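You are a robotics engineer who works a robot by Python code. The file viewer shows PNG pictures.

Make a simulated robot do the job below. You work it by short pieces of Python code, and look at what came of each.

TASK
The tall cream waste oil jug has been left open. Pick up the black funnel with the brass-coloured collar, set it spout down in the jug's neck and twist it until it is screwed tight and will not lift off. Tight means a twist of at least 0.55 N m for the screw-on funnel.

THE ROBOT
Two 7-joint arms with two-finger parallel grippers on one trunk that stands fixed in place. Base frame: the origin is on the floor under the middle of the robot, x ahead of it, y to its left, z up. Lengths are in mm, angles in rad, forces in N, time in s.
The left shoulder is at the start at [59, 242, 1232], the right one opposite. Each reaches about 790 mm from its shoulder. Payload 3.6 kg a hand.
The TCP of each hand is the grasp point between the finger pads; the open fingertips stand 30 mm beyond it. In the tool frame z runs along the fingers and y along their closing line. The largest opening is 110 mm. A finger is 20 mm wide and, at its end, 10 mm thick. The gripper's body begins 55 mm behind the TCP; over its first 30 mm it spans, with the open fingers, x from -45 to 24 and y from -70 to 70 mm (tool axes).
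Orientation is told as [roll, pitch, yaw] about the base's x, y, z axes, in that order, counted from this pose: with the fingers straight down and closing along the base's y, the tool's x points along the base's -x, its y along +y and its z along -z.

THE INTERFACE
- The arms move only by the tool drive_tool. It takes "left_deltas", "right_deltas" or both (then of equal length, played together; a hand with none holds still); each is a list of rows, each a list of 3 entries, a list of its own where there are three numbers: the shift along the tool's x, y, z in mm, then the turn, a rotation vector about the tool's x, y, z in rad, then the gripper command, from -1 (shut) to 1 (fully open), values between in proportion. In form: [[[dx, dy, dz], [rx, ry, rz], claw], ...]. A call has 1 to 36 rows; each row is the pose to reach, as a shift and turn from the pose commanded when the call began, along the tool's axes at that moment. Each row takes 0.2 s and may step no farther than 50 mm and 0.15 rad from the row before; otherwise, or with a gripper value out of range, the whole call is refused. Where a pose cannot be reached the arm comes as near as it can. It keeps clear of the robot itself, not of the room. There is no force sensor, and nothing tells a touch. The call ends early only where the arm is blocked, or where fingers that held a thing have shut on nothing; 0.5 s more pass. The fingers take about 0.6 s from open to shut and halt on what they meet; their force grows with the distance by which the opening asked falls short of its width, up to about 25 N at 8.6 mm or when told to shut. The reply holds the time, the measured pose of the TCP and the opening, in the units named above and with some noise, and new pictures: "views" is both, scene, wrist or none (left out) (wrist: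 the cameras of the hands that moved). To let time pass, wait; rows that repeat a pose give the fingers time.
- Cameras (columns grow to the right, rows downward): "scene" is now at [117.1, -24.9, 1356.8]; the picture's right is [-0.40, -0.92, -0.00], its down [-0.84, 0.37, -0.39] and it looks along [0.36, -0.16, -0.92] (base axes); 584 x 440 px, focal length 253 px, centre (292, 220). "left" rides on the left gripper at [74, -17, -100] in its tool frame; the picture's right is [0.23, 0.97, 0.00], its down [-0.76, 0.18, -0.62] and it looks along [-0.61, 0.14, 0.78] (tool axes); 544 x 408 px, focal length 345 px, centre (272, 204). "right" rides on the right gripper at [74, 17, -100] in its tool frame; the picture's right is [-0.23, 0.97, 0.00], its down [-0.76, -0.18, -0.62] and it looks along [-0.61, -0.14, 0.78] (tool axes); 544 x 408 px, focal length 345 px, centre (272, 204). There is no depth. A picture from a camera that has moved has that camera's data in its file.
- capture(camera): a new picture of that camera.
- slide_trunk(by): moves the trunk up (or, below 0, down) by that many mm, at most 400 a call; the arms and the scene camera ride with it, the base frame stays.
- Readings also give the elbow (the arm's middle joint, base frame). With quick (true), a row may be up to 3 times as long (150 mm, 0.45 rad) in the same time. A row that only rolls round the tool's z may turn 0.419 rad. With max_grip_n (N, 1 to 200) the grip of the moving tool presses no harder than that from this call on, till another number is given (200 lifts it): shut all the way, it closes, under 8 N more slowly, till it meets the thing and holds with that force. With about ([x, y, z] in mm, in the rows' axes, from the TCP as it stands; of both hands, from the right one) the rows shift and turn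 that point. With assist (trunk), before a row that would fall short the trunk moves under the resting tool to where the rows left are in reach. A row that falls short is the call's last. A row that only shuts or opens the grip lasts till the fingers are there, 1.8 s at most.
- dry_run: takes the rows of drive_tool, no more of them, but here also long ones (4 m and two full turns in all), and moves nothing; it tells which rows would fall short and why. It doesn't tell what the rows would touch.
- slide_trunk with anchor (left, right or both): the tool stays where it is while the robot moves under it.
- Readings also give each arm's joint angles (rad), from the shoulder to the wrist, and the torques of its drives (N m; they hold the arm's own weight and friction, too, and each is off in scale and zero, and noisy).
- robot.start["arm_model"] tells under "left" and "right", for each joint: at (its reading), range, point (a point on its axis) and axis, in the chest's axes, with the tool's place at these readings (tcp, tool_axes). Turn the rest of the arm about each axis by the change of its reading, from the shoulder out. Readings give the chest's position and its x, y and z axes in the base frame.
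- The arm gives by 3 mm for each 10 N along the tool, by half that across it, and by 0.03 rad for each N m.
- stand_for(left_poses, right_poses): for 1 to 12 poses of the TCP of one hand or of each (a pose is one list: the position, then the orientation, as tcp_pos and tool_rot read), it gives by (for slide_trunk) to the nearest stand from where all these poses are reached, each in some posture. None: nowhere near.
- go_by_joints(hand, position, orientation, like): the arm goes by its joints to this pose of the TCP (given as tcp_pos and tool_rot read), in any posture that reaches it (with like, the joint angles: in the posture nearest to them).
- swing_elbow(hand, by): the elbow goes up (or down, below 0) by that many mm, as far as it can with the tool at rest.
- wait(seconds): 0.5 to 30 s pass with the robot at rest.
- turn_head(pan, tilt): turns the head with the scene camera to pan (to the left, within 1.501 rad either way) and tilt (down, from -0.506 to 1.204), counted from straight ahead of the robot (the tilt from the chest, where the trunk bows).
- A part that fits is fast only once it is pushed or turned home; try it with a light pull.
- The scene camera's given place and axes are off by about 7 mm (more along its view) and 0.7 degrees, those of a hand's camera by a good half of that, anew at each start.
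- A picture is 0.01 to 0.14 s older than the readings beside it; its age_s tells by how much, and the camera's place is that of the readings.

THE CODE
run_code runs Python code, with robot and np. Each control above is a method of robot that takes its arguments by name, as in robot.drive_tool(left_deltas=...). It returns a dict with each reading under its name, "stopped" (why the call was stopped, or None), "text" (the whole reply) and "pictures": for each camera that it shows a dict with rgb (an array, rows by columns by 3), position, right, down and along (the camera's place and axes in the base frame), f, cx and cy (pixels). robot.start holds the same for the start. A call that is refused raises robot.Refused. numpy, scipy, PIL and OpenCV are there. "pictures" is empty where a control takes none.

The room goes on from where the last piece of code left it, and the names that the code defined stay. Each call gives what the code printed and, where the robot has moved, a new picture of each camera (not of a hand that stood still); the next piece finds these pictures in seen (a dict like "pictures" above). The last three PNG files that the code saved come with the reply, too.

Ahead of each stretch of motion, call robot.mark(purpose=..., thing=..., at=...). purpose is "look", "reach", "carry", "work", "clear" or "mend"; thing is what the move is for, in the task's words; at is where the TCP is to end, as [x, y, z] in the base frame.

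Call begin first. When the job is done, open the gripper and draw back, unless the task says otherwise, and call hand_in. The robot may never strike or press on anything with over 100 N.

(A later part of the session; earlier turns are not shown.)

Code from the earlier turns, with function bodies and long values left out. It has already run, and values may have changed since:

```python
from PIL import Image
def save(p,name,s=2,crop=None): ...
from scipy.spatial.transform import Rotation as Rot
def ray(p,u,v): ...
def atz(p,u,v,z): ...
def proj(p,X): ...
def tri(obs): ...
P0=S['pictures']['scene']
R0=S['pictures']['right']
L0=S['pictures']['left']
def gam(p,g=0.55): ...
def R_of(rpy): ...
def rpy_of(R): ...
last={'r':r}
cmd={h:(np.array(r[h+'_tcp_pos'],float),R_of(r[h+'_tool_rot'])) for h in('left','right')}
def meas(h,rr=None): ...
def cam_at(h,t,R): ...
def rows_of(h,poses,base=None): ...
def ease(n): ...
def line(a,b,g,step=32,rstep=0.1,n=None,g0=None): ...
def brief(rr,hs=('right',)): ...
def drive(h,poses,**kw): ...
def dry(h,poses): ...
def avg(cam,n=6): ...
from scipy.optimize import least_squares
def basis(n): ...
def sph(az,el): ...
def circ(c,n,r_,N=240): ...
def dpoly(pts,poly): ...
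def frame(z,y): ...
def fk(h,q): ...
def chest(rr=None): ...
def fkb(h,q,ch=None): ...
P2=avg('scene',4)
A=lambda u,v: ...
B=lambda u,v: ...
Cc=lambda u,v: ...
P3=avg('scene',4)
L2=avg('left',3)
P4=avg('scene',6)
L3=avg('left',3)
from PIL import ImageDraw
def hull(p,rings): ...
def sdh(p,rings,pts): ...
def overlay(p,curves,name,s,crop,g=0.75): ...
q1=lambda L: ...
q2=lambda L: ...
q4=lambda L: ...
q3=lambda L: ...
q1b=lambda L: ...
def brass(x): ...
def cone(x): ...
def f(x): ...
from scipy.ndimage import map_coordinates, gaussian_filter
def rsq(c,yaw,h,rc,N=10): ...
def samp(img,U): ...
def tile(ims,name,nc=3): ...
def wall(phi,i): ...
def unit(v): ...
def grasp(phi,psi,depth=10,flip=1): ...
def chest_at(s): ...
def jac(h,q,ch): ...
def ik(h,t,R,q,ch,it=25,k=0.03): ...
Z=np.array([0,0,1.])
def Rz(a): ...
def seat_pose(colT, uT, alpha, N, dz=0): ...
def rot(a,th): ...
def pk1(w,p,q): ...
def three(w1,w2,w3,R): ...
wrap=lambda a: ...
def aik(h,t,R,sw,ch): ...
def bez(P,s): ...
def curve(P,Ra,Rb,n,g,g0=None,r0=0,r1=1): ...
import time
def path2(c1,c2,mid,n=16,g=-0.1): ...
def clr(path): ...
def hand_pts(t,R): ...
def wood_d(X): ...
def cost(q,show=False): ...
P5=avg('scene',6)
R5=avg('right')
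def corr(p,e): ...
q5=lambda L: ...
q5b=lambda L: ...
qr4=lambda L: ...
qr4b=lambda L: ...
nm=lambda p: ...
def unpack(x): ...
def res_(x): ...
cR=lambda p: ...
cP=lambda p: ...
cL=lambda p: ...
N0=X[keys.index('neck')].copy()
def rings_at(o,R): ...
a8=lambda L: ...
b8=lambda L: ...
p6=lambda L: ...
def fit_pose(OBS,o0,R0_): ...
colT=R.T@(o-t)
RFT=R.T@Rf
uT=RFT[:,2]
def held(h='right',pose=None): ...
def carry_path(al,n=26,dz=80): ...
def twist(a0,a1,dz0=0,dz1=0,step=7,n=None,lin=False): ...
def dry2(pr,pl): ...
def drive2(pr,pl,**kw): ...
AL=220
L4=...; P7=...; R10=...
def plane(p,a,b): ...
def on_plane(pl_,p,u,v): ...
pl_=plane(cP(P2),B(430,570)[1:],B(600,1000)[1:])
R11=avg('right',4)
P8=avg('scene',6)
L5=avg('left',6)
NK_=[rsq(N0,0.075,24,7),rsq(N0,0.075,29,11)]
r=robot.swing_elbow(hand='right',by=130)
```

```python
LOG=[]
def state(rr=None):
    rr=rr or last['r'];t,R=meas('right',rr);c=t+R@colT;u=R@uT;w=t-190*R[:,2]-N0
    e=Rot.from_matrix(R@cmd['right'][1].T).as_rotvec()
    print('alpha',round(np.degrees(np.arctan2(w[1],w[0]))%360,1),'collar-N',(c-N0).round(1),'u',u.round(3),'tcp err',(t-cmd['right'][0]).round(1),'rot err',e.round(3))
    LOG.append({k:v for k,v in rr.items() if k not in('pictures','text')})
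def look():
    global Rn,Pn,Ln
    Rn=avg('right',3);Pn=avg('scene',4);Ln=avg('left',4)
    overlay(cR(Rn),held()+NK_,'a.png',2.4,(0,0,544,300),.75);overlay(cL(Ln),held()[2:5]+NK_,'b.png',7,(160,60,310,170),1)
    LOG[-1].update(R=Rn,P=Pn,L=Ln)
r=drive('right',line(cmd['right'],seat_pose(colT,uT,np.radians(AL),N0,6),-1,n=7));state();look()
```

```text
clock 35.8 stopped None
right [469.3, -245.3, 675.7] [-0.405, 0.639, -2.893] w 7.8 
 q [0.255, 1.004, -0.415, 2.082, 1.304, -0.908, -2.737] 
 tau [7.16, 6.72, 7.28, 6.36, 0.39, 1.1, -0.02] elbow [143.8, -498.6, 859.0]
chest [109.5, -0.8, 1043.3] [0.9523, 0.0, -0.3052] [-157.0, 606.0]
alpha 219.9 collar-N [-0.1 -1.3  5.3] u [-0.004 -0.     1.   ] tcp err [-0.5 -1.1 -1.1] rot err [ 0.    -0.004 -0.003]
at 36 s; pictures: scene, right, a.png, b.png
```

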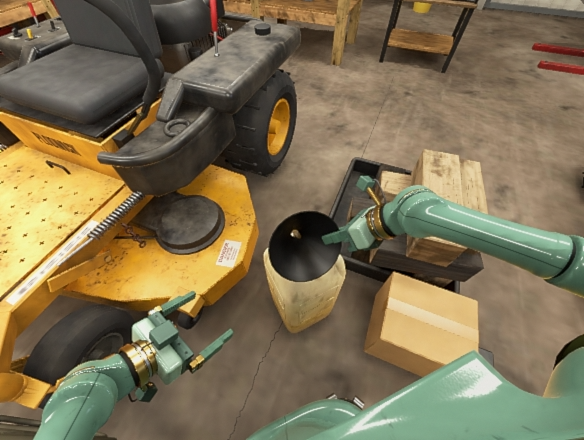

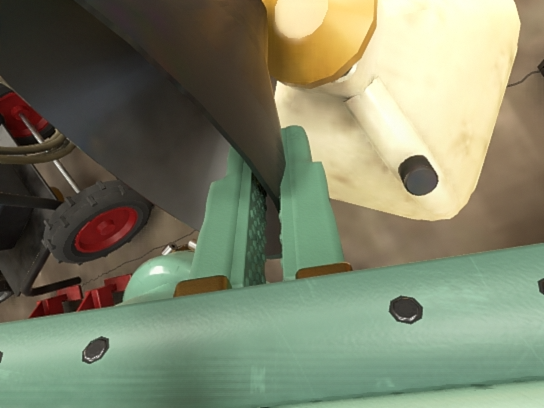

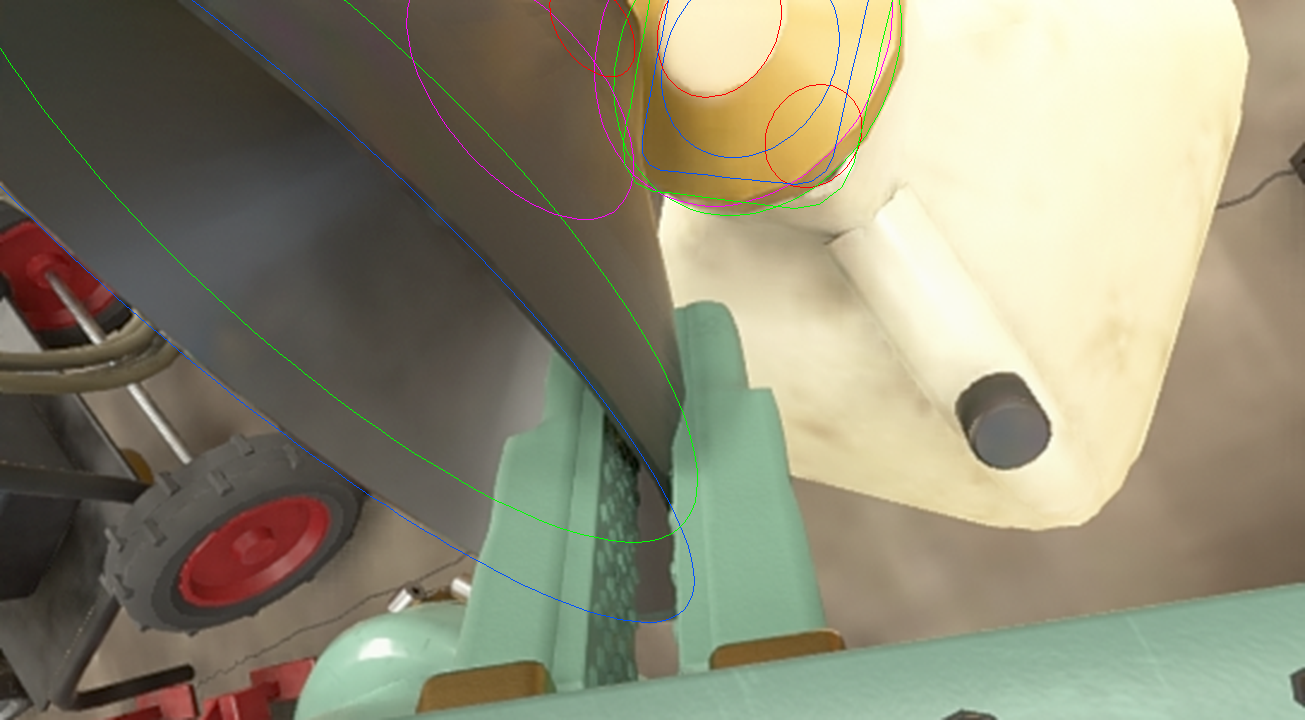

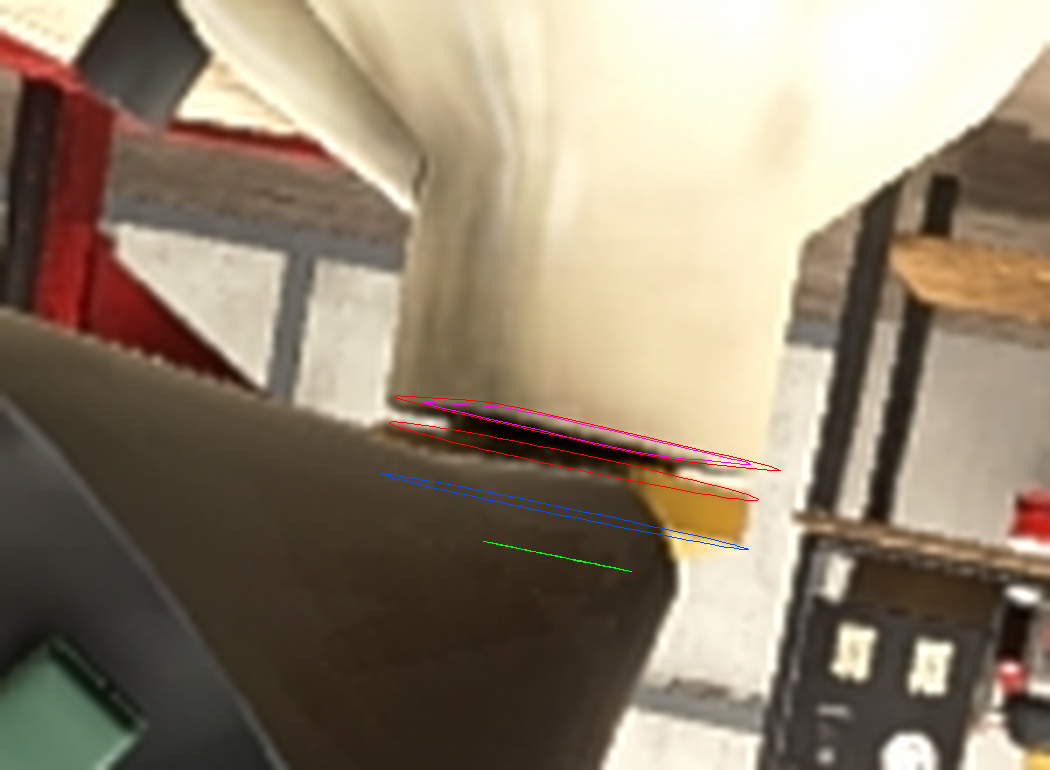

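```python
def chp(x,z,s_): return np.array([x,0,z]),Rot.from_euler('y',np.arcsin(s_)).as_matrix()
c0,c1,c2=chp(39.8,1234,.1086),chp(110,1043,.304),chp(183,895,.506)
D=[(c0,[0.286,1.218,-0.967,1.791,1.262,-1.131,0.934],[5.63,9.36,5.27,2.44,-0.01,0.055,-0.065],0,0),
(c0,[0.241,1.23,-0.949,1.297,1.923,-1.215,0.75],[5.23,11.75,4.62,0.42,0.06,-0.23,-0.05],0,1),
(c1,[0.101,1.34,-0.791,1.463,1.873,-1.026,0.717],[3.17,12.0,3.65,-0.05,0.07,-0.25,-0.09],0,1),
(c2,[0.206,2.016,-1.107,2.007,2.271,-0.483,0.302],[2.04,11.36,1.06,-0.76,-0.09,-0.3,-0.02],0,1),
(c2,[0.447,1.407,-0.979,0.864,2.583,-1.738,-0.209],[1.24,16.29,2.14,-3.14,-0.14,-0.48,-0.09],0,1),
(c2,[-0.328,1.196,0.208,0.805,2.676,-1.552,-1.408],[-1.69,10.76,4.39,-1.6,0.22,-0.18,-0.01],0,1),
(c2,[0.061,1.018,0.094,0.646,2.388,-1.599,-1.382],[-1.14,13.8,3.67,-0.28,0.15,-0.12,-0.02],0,1),
(c2,[-0.073,1.075,0.176,0.752,2.45,-1.607,-1.325],[-0.59,12.61,4.27,-0.71,0.2,-0.24,-0.08],1,1),
(c1,[0.134,0.963,0.304,0.602,2.054,-1.84,-1.147],[1.59,15.45,4.17,2.3,0.37,-0.2,0.0],1,1),
(c1,[0.208,0.522,0.101,2.251,1.55,-1.754,-2.618],[6.19,5.0,3.93,5.48,0.35,0.72,-0.035],1,1),
(c1,[0.314,1.126,-0.337,2.251,1.412,-1.03,-2.548],[6.1,7.81,7.01,3.71,0.13,0.78,-0.1],1,1)]
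def greg(q,ch,hold):
    t,R,p,a=fkb('right',q,ch);g=Z*9.81
    def col(X,n0): return np.array([a[i]@np.cross((X-p[i])/1000,g) if i<n0 else 0 for i in range(7)])
    def mom(v,n0): return np.array([a[i]@np.cross(v,g) if i<n0 else 0 for i in range(7)])
    fc=t+R@(colT+RFT@[35,-20,25])
    return np.array([col(p[3],3),col(p[5],4),mom(R[:,2],7),mom(R[:,0],7),mom(R[:,1],7),mom(a[5],5),col(fc,7)*hold]).T
A_=[];b_=[];W_=np.array([.5,.6,.5,.5,.06,.06,.03])
for ch,q,tau,hold,mv in D:
    A_.append(np.c_[greg(q,ch,hold),np.eye(7)]/W_[:,None]);b_.append(np.array(tau)/W_)
A_=np.vstack(A_+[np.c_[np.zeros((7,7)),np.diag(1/np.array([.5,.5,.5,.5,.1,.1,.1]))]]);b_=np.r_[np.concatenate(b_),np.zeros(7)]
GP=np.linalg.lstsq(A_,b_,rcond=None)[0];print(GP)
def tres(q,tau,ch,hold=1): return np.array(tau)-greg(q,ch,hold)@GP[:7]-GP[7:]
qp=None
for ch,q,tau,hold,mv in D:
    print(tres(q,tau,ch,hold).round(2),'' if qp is None else np.sign(np.array(q)-qp));qp=np.array(q)
def wrench(rr=None):
    rr=rr or last['r'];q=rr['right_joint angles'];ch=chest(rr);d=tres(q,rr['right_joint torques'],ch)
    t,R,p,a=fkb('right',q,ch);J=np.c_[np.cross(a,N0-p)/1000,a]
    A2=np.r_[J/W_[:,None],np.diag([1/6,1/6,1/6,1/.5,1/.5,1/3])];C=np.linalg.inv(A2.T@A2);w=C@A2.T@np.r_[d/W_,np.zeros(6)]
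    print('res',d.round(2),'| on jug F',w[:3].round(1),'M',w[3:].round(2),'sd Mz',np.sqrt(C[5,5]).round(2));return w
wrench()
save(gam(R11,.6),'a.png',3,(60,0,400,240));save(gam(Rn,.6),'b.png',3,(60,0,400,240))
```

```text
[ 2.136  2.186  0.089  0.001  0.003 -0.008  0.143 -0.464 -0.226  0.277 -0.136 -0.069  0.002 -0.049]
[ 0.26  0.18  0.1  -0.04 -0.02  0.04 -0.02] 
[ 0.5  -0.38 -0.01  0.06 -0.04 -0.05  0.01] [-1.  1.  1. -1.  1. -1. -1.]
[ 0.59 -0.21 -0.19 -0.38 -0.01 -0.05 -0.03] [-1.  1.  1.  1. -1.  1. -1.]
[ 0.01 -0.35  0.25 -0.36 -0.05 -0.05  0.04] [ 1.  1. -1.  1.  1.  1. -1.]
[-0.29  0.25 -0.33 -0.15  0.03  0.04 -0.03] [ 1. -1.  1. -1.  1. -1. -1.]
[-0.48  0.07  0.18  0.21  0.05  0.01  0.03] [-1. -1.  1. -1.  1.  1. -1.]
[-0.49  0.15 -0.14  0.18 -0.02  0.08  0.02] [ 1. -1. -1. -1. -1. -1.  1.]
[ 0.11 -0.75 -0.25 -0.14 -0.07  0.01 -0.05] [-1.  1.  1.  1.  1. -1.  1.]
[-0.5  -0.22  0.19  0.24  0.06 -0.03  0.03] [ 1. -1.  1. -1. -1. -1.  1.]
[ 0.24  0.32  0.03  0.26 -0.02 -0.03  0.03] [ 1. -1. -1.  1. -1.  1. -1.]
[-0.4   0.61  0.46 -0.02  0.05  0.04 -0.03] [ 1.  1. -1.  0. -1.  1.  1.]
res [ 0.87 -0.08  1.09  1.66  0.23  0.35  0.05] | on jug F [-2.5 -0.2  4.9] M [-0.21  0.11 -0.22] sd Mz 0.28
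at 36 s; pictures: a.png, b.png
```

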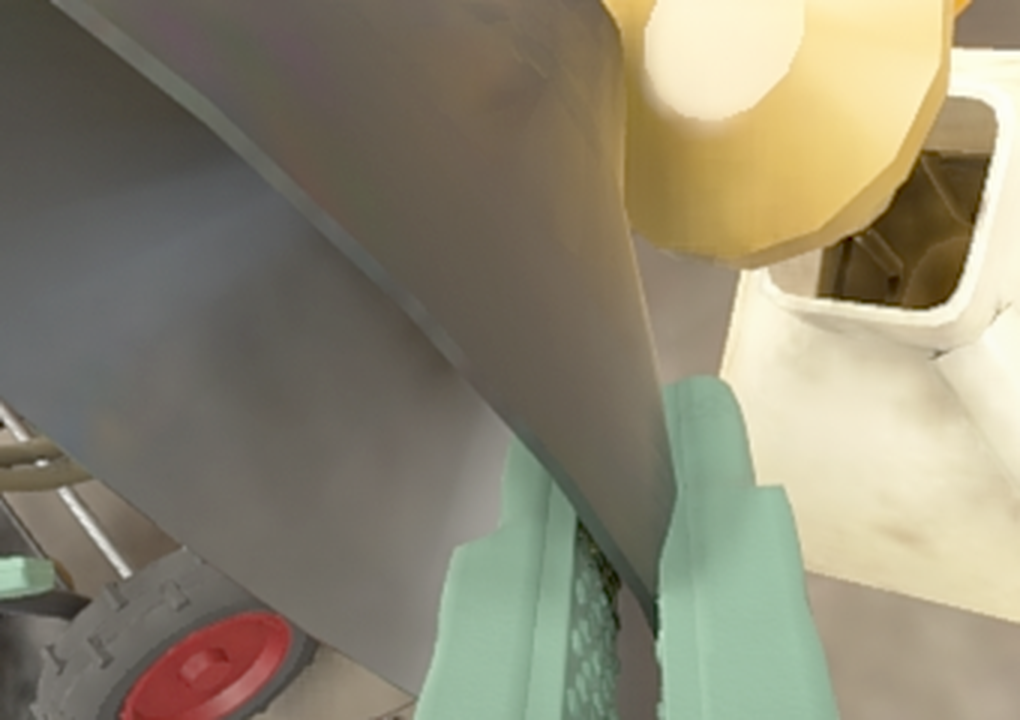

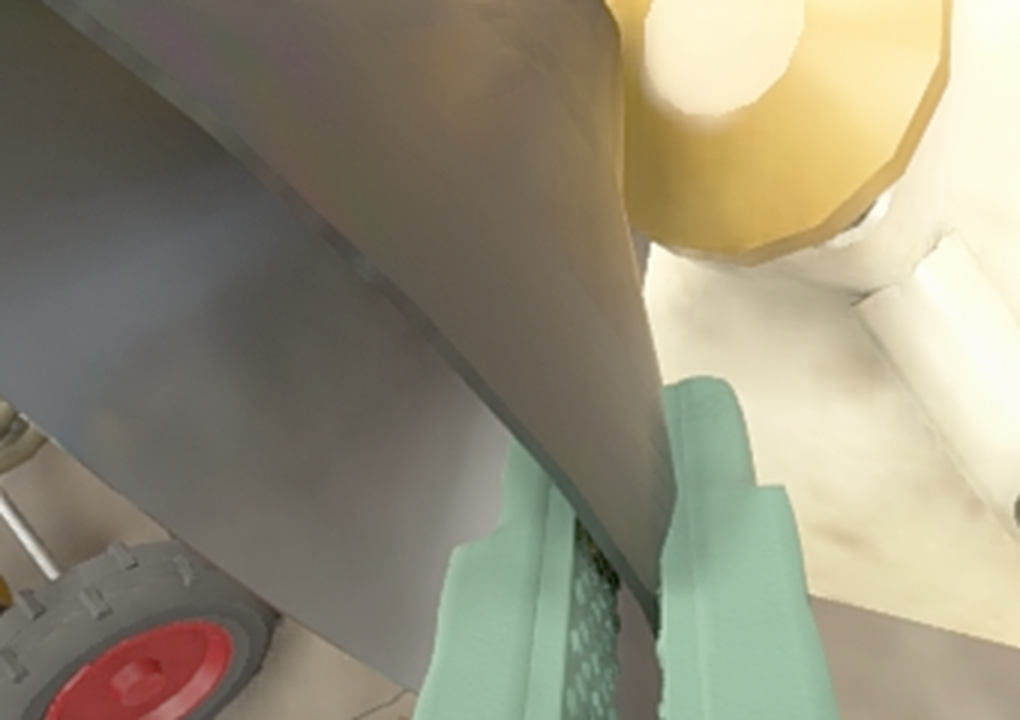

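```python
import cv2
Pref=Pn;Lref=Ln
def shift(ref,cur,box,m=25):
    x0,y0,x1,y1=box;a=cv2.cvtColor(ref['rgb'],cv2.COLOR_RGB2GRAY)[y0:y1,x0:x1];X0,Y0=max(0,x0-m),max(0,y0-m)
    b=cv2.cvtColor(cur['rgb'],cv2.COLOR_RGB2GRAY)[Y0:y1+m,X0:x1+m]
    a=cv2.resize(a,None,fx=4,fy=4,interpolation=cv2.INTER_CUBIC);b=cv2.resize(b,None,fx=4,fy=4,interpolation=cv2.INTER_CUBIC)
    _,sc,_,loc=cv2.minMaxLoc(cv2.matchTemplate(b,a,cv2.TM_CCOEFF_NORMED));return np.array([loc[0]/4+X0-x0,loc[1]/4+Y0-y0]),round(sc,2)
def jug_moved():
    a=shift(Lref,Ln,(165,45,215,85));b=shift(Lref,Ln,(290,10,350,70));c=shift(Lref,Ln,(300,100,380,220));d=shift(Pref,Pn,(275,305,335,338));e=shift(Pref,Pn,(200,225,255,280))
    print('vent',a,'shoulder',b,'background',c,'| base',d,'bg',e);return max(np.abs(a[0]-c[0]).max(),np.abs(d[0]-e[0]).max())
robot.mark(purpose="work",thing="black funnel with the brass-coloured collar",at=seat_pose(colT,uT,np.radians(70),N0,2)[0].tolist())
r=drive('right',twist(220,220,6,4.3,n=1)+twist(220,195,4.3,4,n=5));AL,DZ=195,4;state();wrench();look();jug_moved()
```

```text
clock 37.3 stopped None
right [462.7, -206.8, 675.3] [-0.411, 0.64, 2.958] w 7.7 
 q [0.122, 0.665, -0.349, 2.253, 0.714, -1.216, -2.077] 
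 tau [5.03, 4.32, 4.53, 6.7, 0.0, 0.7, 0.07] elbow [108.0, -427.8, 784.7]
chest [109.5, -0.4, 1043.5] [0.9524, 0.0002, -0.3049] [-157.0, 606.0]
alpha 195.2 collar-N [1.4 1.1 5. ] u [-0.006 -0.003  1.   ] tcp err [1.  0.5 0.5] rot err [ 0.003 -0.006  0.005]
res [0.23 0.64 0.42 0.46 0.2  0.08 0.14] | on jug F [-1.3 -1.4  2.2] M [0.32 0.3  0.2 ] sd Mz 0.29
vent (array([-1.5 , -1.75]), 0.84) shoulder (array([5.  , 0.75]), 0.98) background (array([0., 0.]), 1.0) | base (array([-1.75,  0.  ]), 0.9) bg (array([-0.25,  0.25]), 0.97)
at 37 s; pictures: scene, right, a.png, b.png
```

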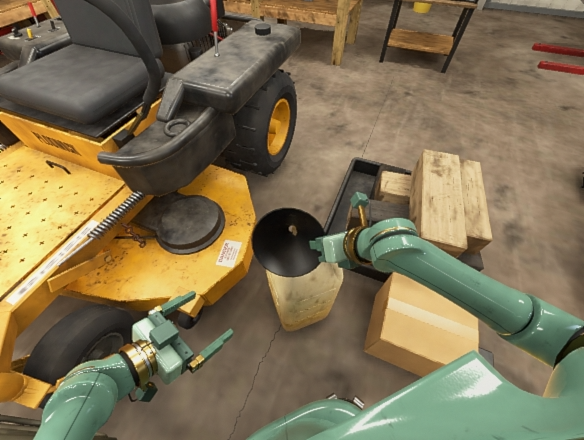

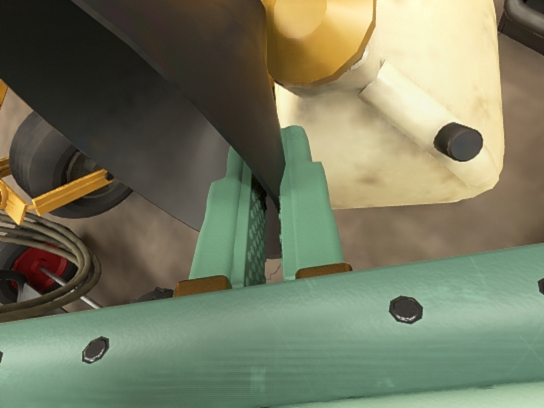

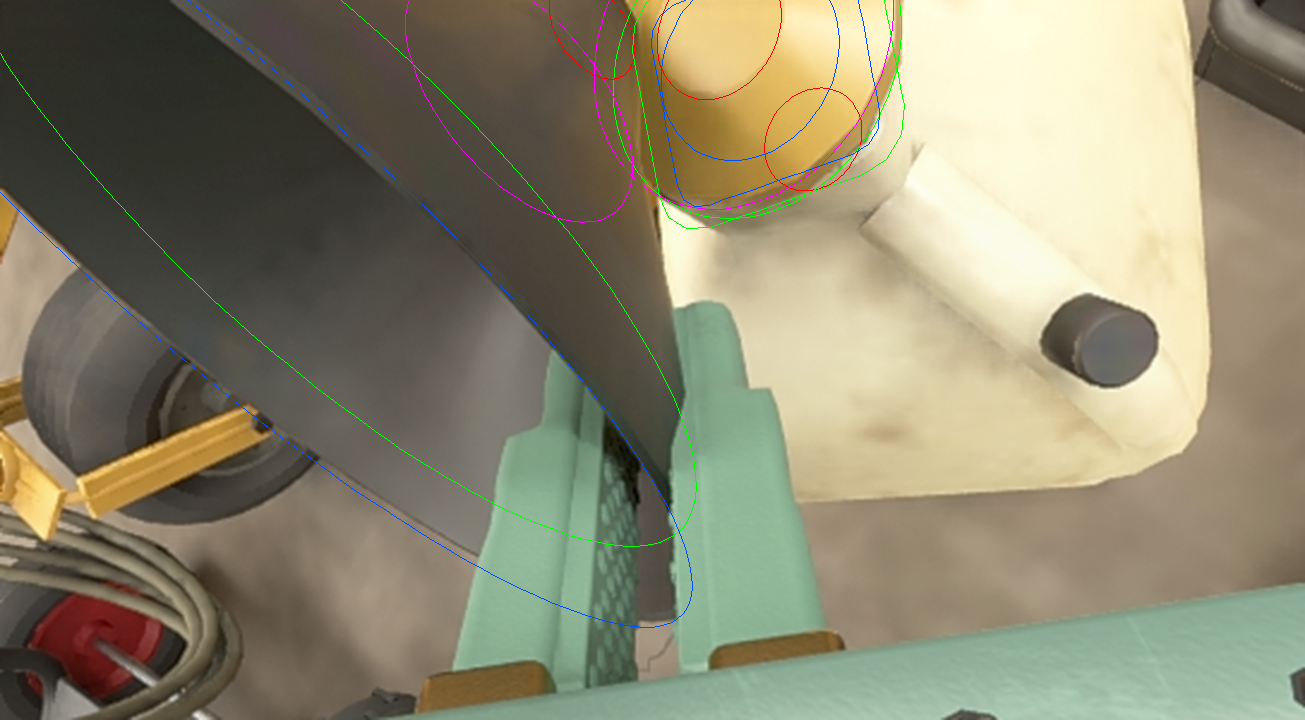

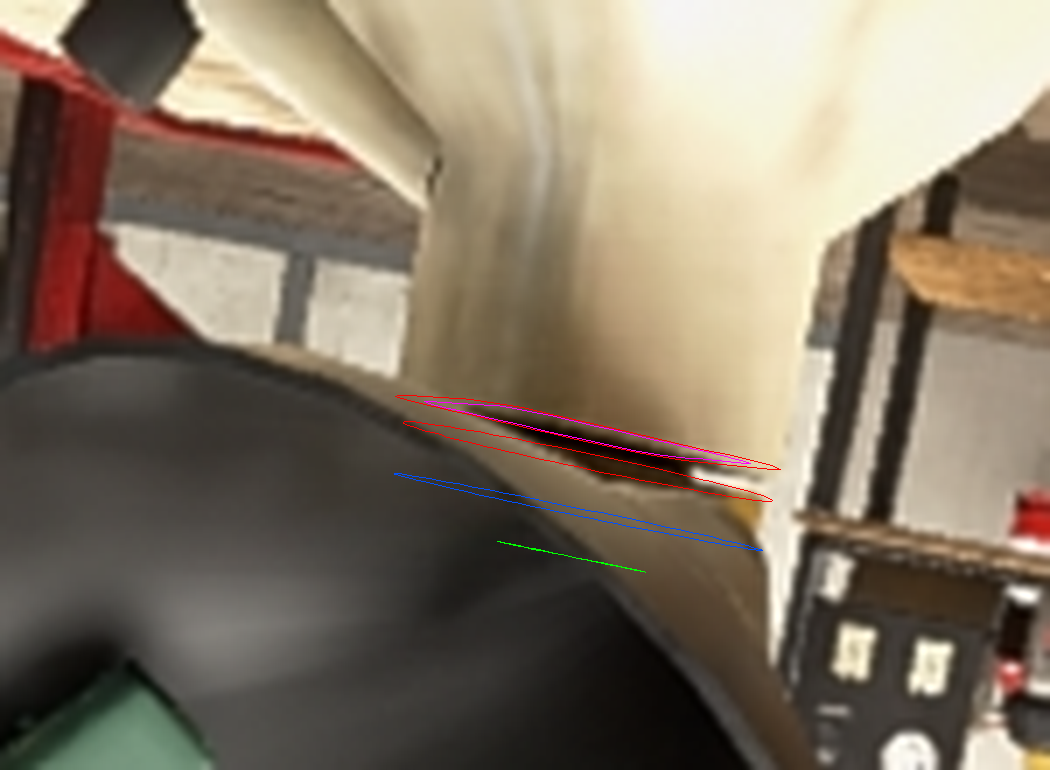

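```python
def vent_az(p,u,v,c=None):
    V=atz(cR(p),u,v,551);d=V-(N0 if c is None else c);return V.round(1),round(np.degrees(np.arctan2(d[1],d[0])),1),np.hypot(*d[:2]).round(1)
print(vent_az(R10,429,178),vent_az(LOG[0]['R'],421.5,179.5),vent_az(Rn,465.5,144.5),tri([(cR(R10),429,178),(cR(LOG[0]['R']),421.5,179.5),(cP(P5),372.3,249),(cL(Lref),183.5,74)]))
tile([Image.fromarray(gam(p,.8)).crop((250,240,360,345)).resize((550,525),Image.LANCZOS) for p in(P8,Pref,Pn)],'a.png',3)
save(gam(Ln,.9),'b.png',2.4)
dry('right',twist(AL,AL-130,DZ,0,step=5,lin=True))
```

```text
(array([ 486.6, -282. ,  551. ]), np.float64(-130.0), np.float64(97.3)) (array([ 487., -284.,  551.]), np.float64(-129.1), np.float64(98.5)) (array([ 481.4, -274.2,  551. ]), np.float64(-135.4), np.float64(95.1)) (array([ 487.996, -282.527,  553.863]), [[1.1, -1.5], [-2.1, -2.2], [0.4, 0.1], [-1.4, -0.5]])
every row is in reach
at 37 s; pictures: scene, a.png, b.png
```

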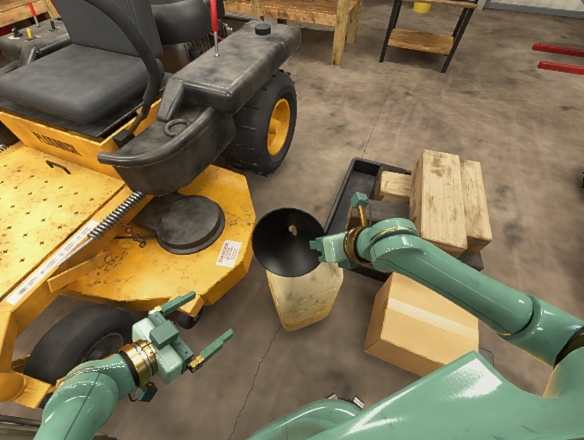

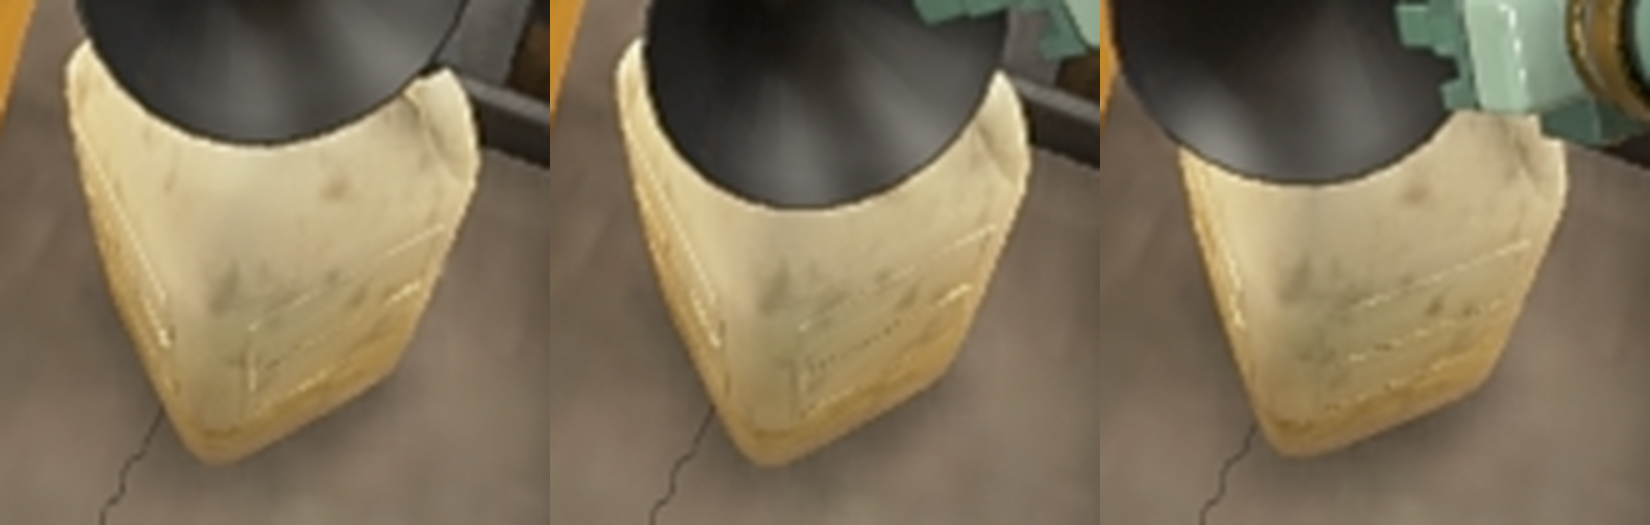

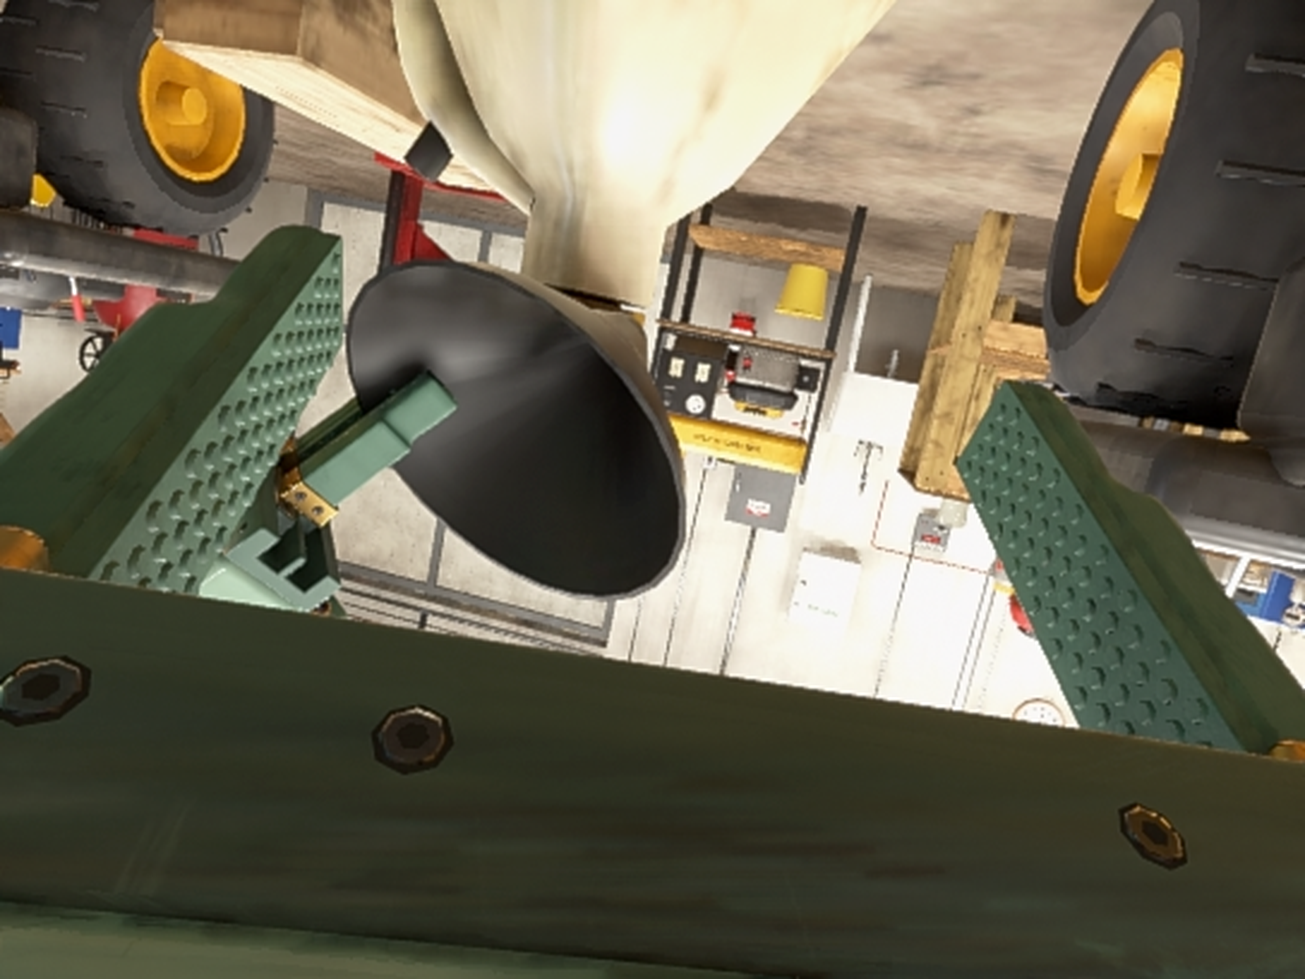

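```python
JZ=np.array([0,25,385,430,470,510,535,557,600.3])
def jug_rings(shape,pose):
    # pose: neck x,y, lean (base offset) x,y, yaw
    hs=np.r_[shape[0],shape[1],shape[2:7],29.5,29];rc=np.r_[shape[7]*hs[:7]/107*0.6+shape[8]*0.4,11,11];zs=JZ.copy();zs[2]=shape[9]
    up=unit(np.array([-pose[2],-pose[3],600.]));Rj=Rot.from_rotvec(np.cross(Z,up)).as_matrix()@Rz(pose[4]/100)
    dz=pose[5] if len(pose)>5 else 0
    return [np.array([pose[0],pose[1],600.3+dz])+(rsq([0,0,z-600.3],0,h,min(c,h),2))@Rj.T for z,h,c in zip(zs,hs,rc)]
def edge_pts(p,rings,rng=6,excl=None):
    poly,_=hull(p,rings);img=gaussian_filter(p['rgb'].astype(float),(.6,.6,0));H,W=img.shape[:2];out=[]
    L=np.r_[0,np.cumsum(np.linalg.norm(np.diff(poly,axis=0),axis=1))];cen=poly.mean(0)
    for s_ in np.arange(0,L[-1],max(2.5,L[-1]/150)):
        i=np.searchsorted(L,s_,'right')-1;d=unit(poly[i+1]-poly[i]);c=poly[i]+d*(s_-L[i]);n=np.array([d[1],-d[0]]);n*=np.sign(n@(c-cen))
        ts=np.arange(-rng-3,rng+3.01,.25);U=c+ts[:,None]*n
        if U.min()<1 or U[:,0].max()>W-2 or U[:,1].max()>H-2: continue
        if excl and excl(c): continue
        V=np.stack([samp(img[...,k],U) for k in range(3)],1);f_=V[:,0]+V[:,1]-0.9*V[:,2];g=f_[:-4]-f_[4:];k=np.argmax(g[10:-10])+12
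        ins,ou=V[k-10],V[k+10]
        if g[k-2]<14 or not(ins[0]>=ins[1]-3 and ins[1]>ins[2] and ins[0]>95) or ou[1]>ou[0]+4: continue
        out.append(U[k])
    return np.array(out).reshape(-1,2)
def excl_for(p,pose,fun=None):
    a=pose[4]/100+np.radians(-134);e=np.array([np.cos(a),np.sin(a),0]);c=np.array([pose[0],pose[1],0])
    hp=np.array([c+e*r_+Z*z+o for r_,z in[(40,560),(98,535),(125,480),(125,410)] for o in np.r_[np.eye(3),-np.eye(3)]*24])
    Es=[hull(p,[hp])[1],hull(p,[rsq([pose[0],pose[1],z],pose[4]/100,34,8) for z in(548,605)])[1]]
    if fun is not None: Es.append(hull(p,fun)[1])
    return lambda c_:any((E_[:,:2]@c_+E_[:,2]).max()<2.5 for E_ in Es)
shape=np.array([92,107,107,97,82,62,46,30,25,385.]);pose0=np.array([549.2,-207.5,0,0,7.5])
fun10=held(pose=(np.array([468.1,-243.2,750.4]),R_of([-0.403,0.639,-2.887])))
VW=[(cP(P4),None),(cP(P0),None),(cP(P8),fun10),(cR(R0),None),(cL(L0),None),(cL(L2),None),(cL(L3),None),(cL(L4),None),(cR(R11),fun10),(cR(R5),None)]
for rng in(12,7,4,3):
    PTS=[edge_pts(p,jug_rings(shape,pose0)[:8],rng if p['f']>300 else max(2,rng/2.5),excl_for(p,pose0,fn)) for p,fn in VW]
    def f(x):
        rg=jug_rings(x[:10],[x[10],x[11],0,0,x[12]])[:8];return np.concatenate([sdh(p,rg,U) for (p,_),U in zip(VW,PTS) if len(U)]+[(x[:10]-shape)*0.05])
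    s=least_squares(f,np.r_[shape,pose0[[0,1,4]]],loss='cauchy');shape=s.x[:10];pose0[[0,1,4]]=s.x[10:];print(s.x.round(1),np.median(np.abs(s.fun)).round(2),[len(u) for u in PTS])
def ov2(p,rings,U,s,crop):
    im=overlay(p,[],None,s,crop,.85);d=ImageDraw.Draw(im);d.line([tuple(u) for u in (hull(p,rings)[0]-crop[:2])*s],fill=(255,0,0))
    for u in (U-crop[:2])*s: d.ellipse([u[0]-1.5,u[1]-1.5,u[0]+1.5,u[1]+1.5],fill=(0,80,255))
    return im
rg=jug_rings(shape,pose0)[:8]
tile([ov2(VW[0][0],rg,PTS[0],2.5,(230,195,440,355))]+[ov2(VW[i][0],rg,PTS[i],1,(0,0,544,408)) for i in(3,4,5,7,8)],'a.png',3)
```

```text
[  88.8  108.2  110.4  103.8   82.    62.    54.4   37.    37.8  381.8  548.1 -210.1    8. ] 0.56 [95, 45, 68, 93, 68, 57, 28, 7, 77, 59]
[  88.8  108.4  110.2  103.6   82.    62.    54.7   31.2   46.1  384.4  548.3 -209.9    8.1] 0.53 [98, 47, 68, 97, 71, 58, 27, 8, 80, 54]
[  88.8  108.4  110.3  103.7   82.    62.    55.    27.1   52.9  383.3  548.3 -209.9    7.9] 0.52 [97, 47, 68, 97, 73, 62, 28, 8, 80, 51]
[  88.8  108.4  110.3  103.5   82.    62.    55.2   24.4   56.7  382.8  548.4 -210.     8. ] 0.52 [97, 48, 68, 99, 73, 61, 28, 8, 80, 52]
at 37 s; pictures: a.png
```

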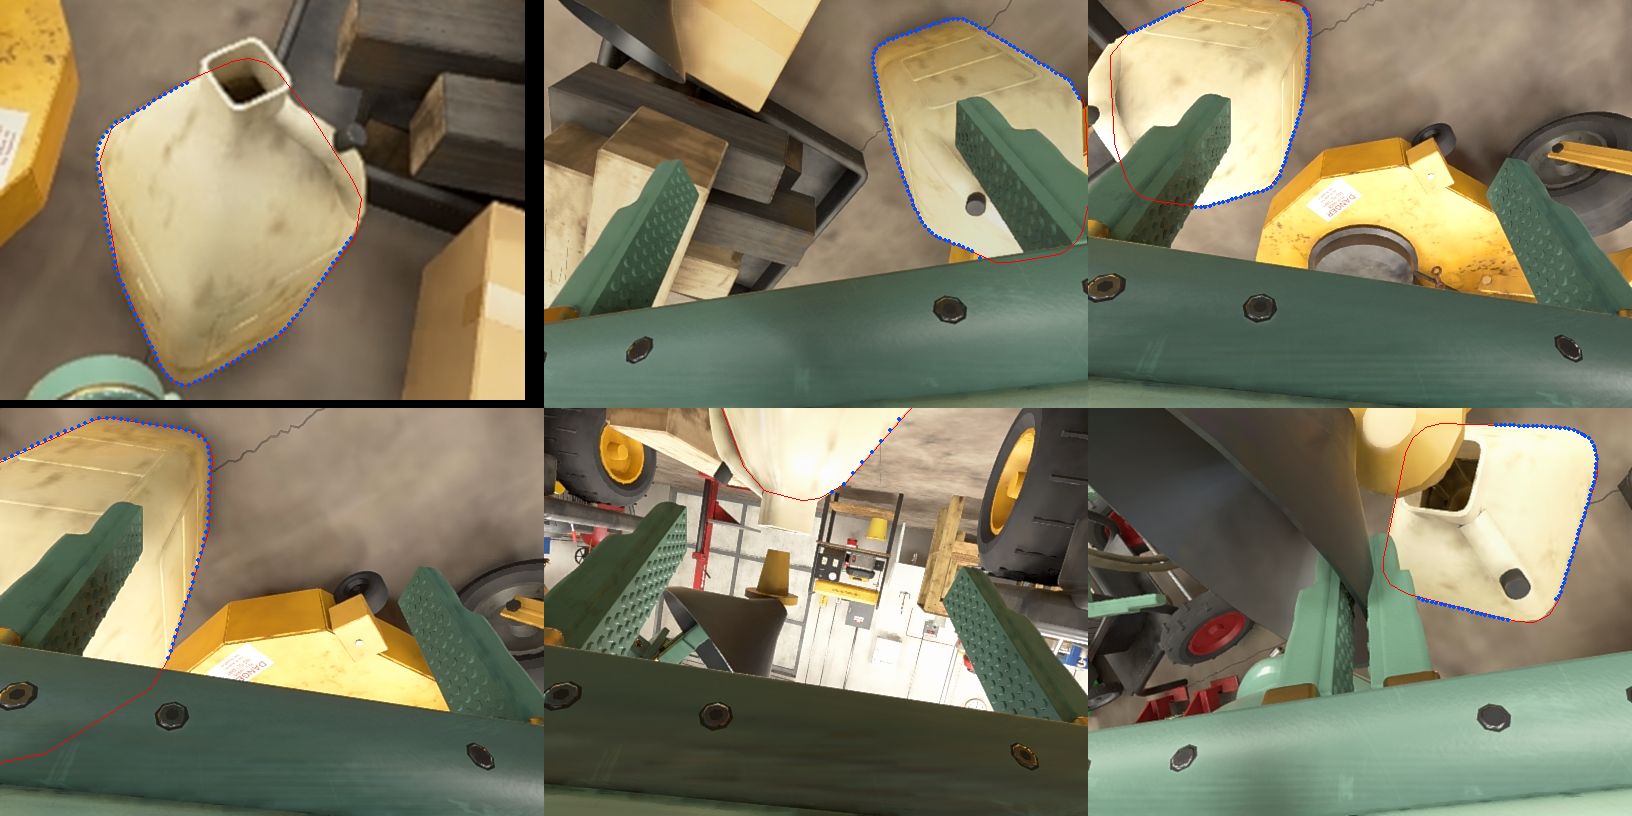

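```python
JOFF=pose0[:2]-N0[:2]
def track(e,guess,show=None):
    pose=meas('right',e);fn=held(pose=pose);nk=(pose[0]+pose[1]@colT)[:2]+JOFF
    if e.get('free') is not None: fn,nk=e['free']
    V=[(cP(e['P']),1.5),(cR(e['R']),0.6)];best=None
    for dy in(0,-8,-18,-30):
        x=np.array(guess,float);x[:2]=nk;x[4]+=dy
        for rng in(16,8,4,3):
            PT=[edge_pts(p,jug_rings(shape,x)[:8],rng*1.3 if p['f']>300 else max(2,rng/2.5),excl_for(p,x,fn)) for p,w in V]
            def f(y):
                rg=jug_rings(shape,y)[:8];return np.concatenate([w*sdh(p,rg,U) for (p,w),U in zip(V,PT) if len(U)]+[(y[:2]-nk)*.7]*6)
            s=least_squares(f,x,loss='cauchy');x=s.x
        sc=(np.abs(s.fun)<1).sum()
        if best is None or sc>best[0]: best=(sc,x,PT,s)
    sc,x,PT,s=best
    print('jug: neck shift',(x[:2]-pose0[:2]).round(1),'base-neck',x[2:4].round(1),'yaw change deg',np.degrees((x[4]-pose0[4])/100).round(1),'inliers',sc,'/',len(s.fun))
    if show: tile([ov2(V[0][0],jug_rings(shape,x)[:8],PT[0],3.4,(230,225,390,345)),ov2(V[1][0],jug_rings(shape,x)[:8],PT[1],1,(0,0,544,408))],show,2)
    return x
T=time.time();track(LOG[0],pose0,'a.png');JP=track(LOG[1],pose0,'b.png');print(time.time()-T)
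```

```text
jug: neck shift [-0.5 -1. ] base-neck [-1.6  0.2] yaw change deg 0.2 inliers 112 / 132
jug: neck shift [1.9 1. ] base-neck [1.5 3.8] yaw change deg -6.0 inliers 111 / 118
3.6886720657348633
at 37 s; pictures: a.png, b.png
```

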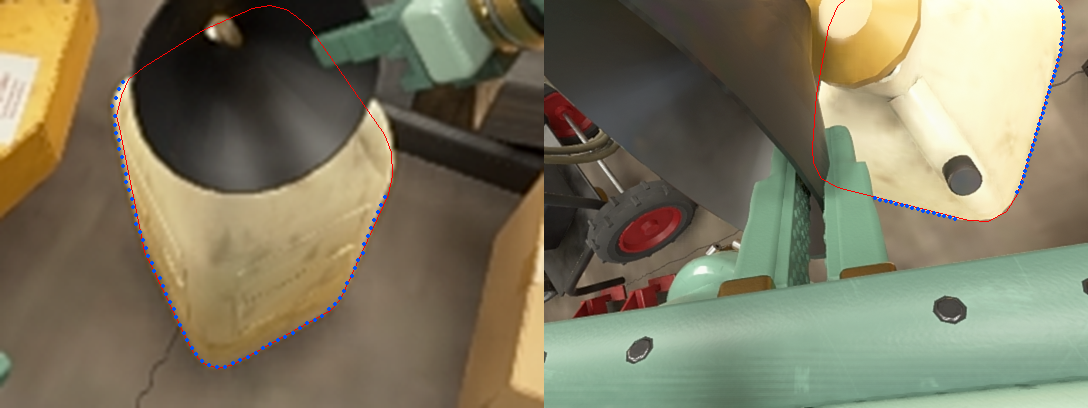

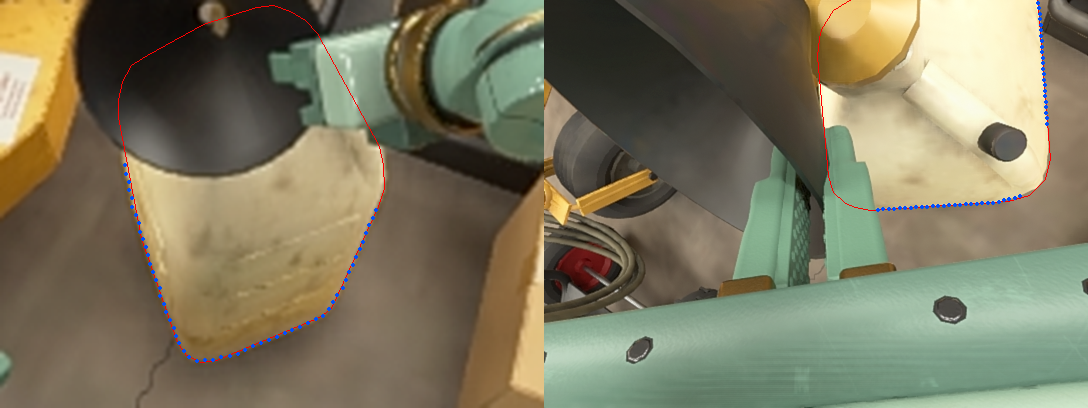

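```python
N00=N0.copy();N0=N0+[3,3,0]
r=drive('right',twist(AL,AL,DZ,0.5,n=2)+twist(AL,AL-15,0.5,0.3,n=4));AL,DZ=AL-15,0.3;state();wrench();look();JP=track(LOG[-1],JP,'c.png')
```

```text
clock 38.9 stopped None
right [467.3, -181.6, 675.4] [-0.407, 0.639, 2.701] w 7.7 
 q [0.122, 0.393, -0.387, 2.258, 0.44, -1.449, -1.843] 
 tau [3.82, 0.88, 2.3, 4.6, -0.19, 0.37, 0.19] elbow [98.1, -354.1, 744.5]
chest [109.3, 0.3, 1044.0] [0.9528, 0.0, -0.3037] [-157.0, 606.0]
alpha 180.2 collar-N [-0.   0.6  5. ] u [-0.004  0.001  1.   ] tcp err [-0.5  0.   4.3] rot err [-0.001 -0.004  0.007]
res [-0.79 -0.17 -0.14 -2.17  0.15 -0.13  0.26] | on jug F [ 3.   0.6 -5. ] M [-0.07 -0.04 -0.36] sd Mz 0.31
jug: neck shift [3.9 6.1] base-neck [-0.2 -0.5] yaw change deg -6.2 inliers 106 / 117
at 39 s; pictures: scene, right, a.png, b.png, c.png
```

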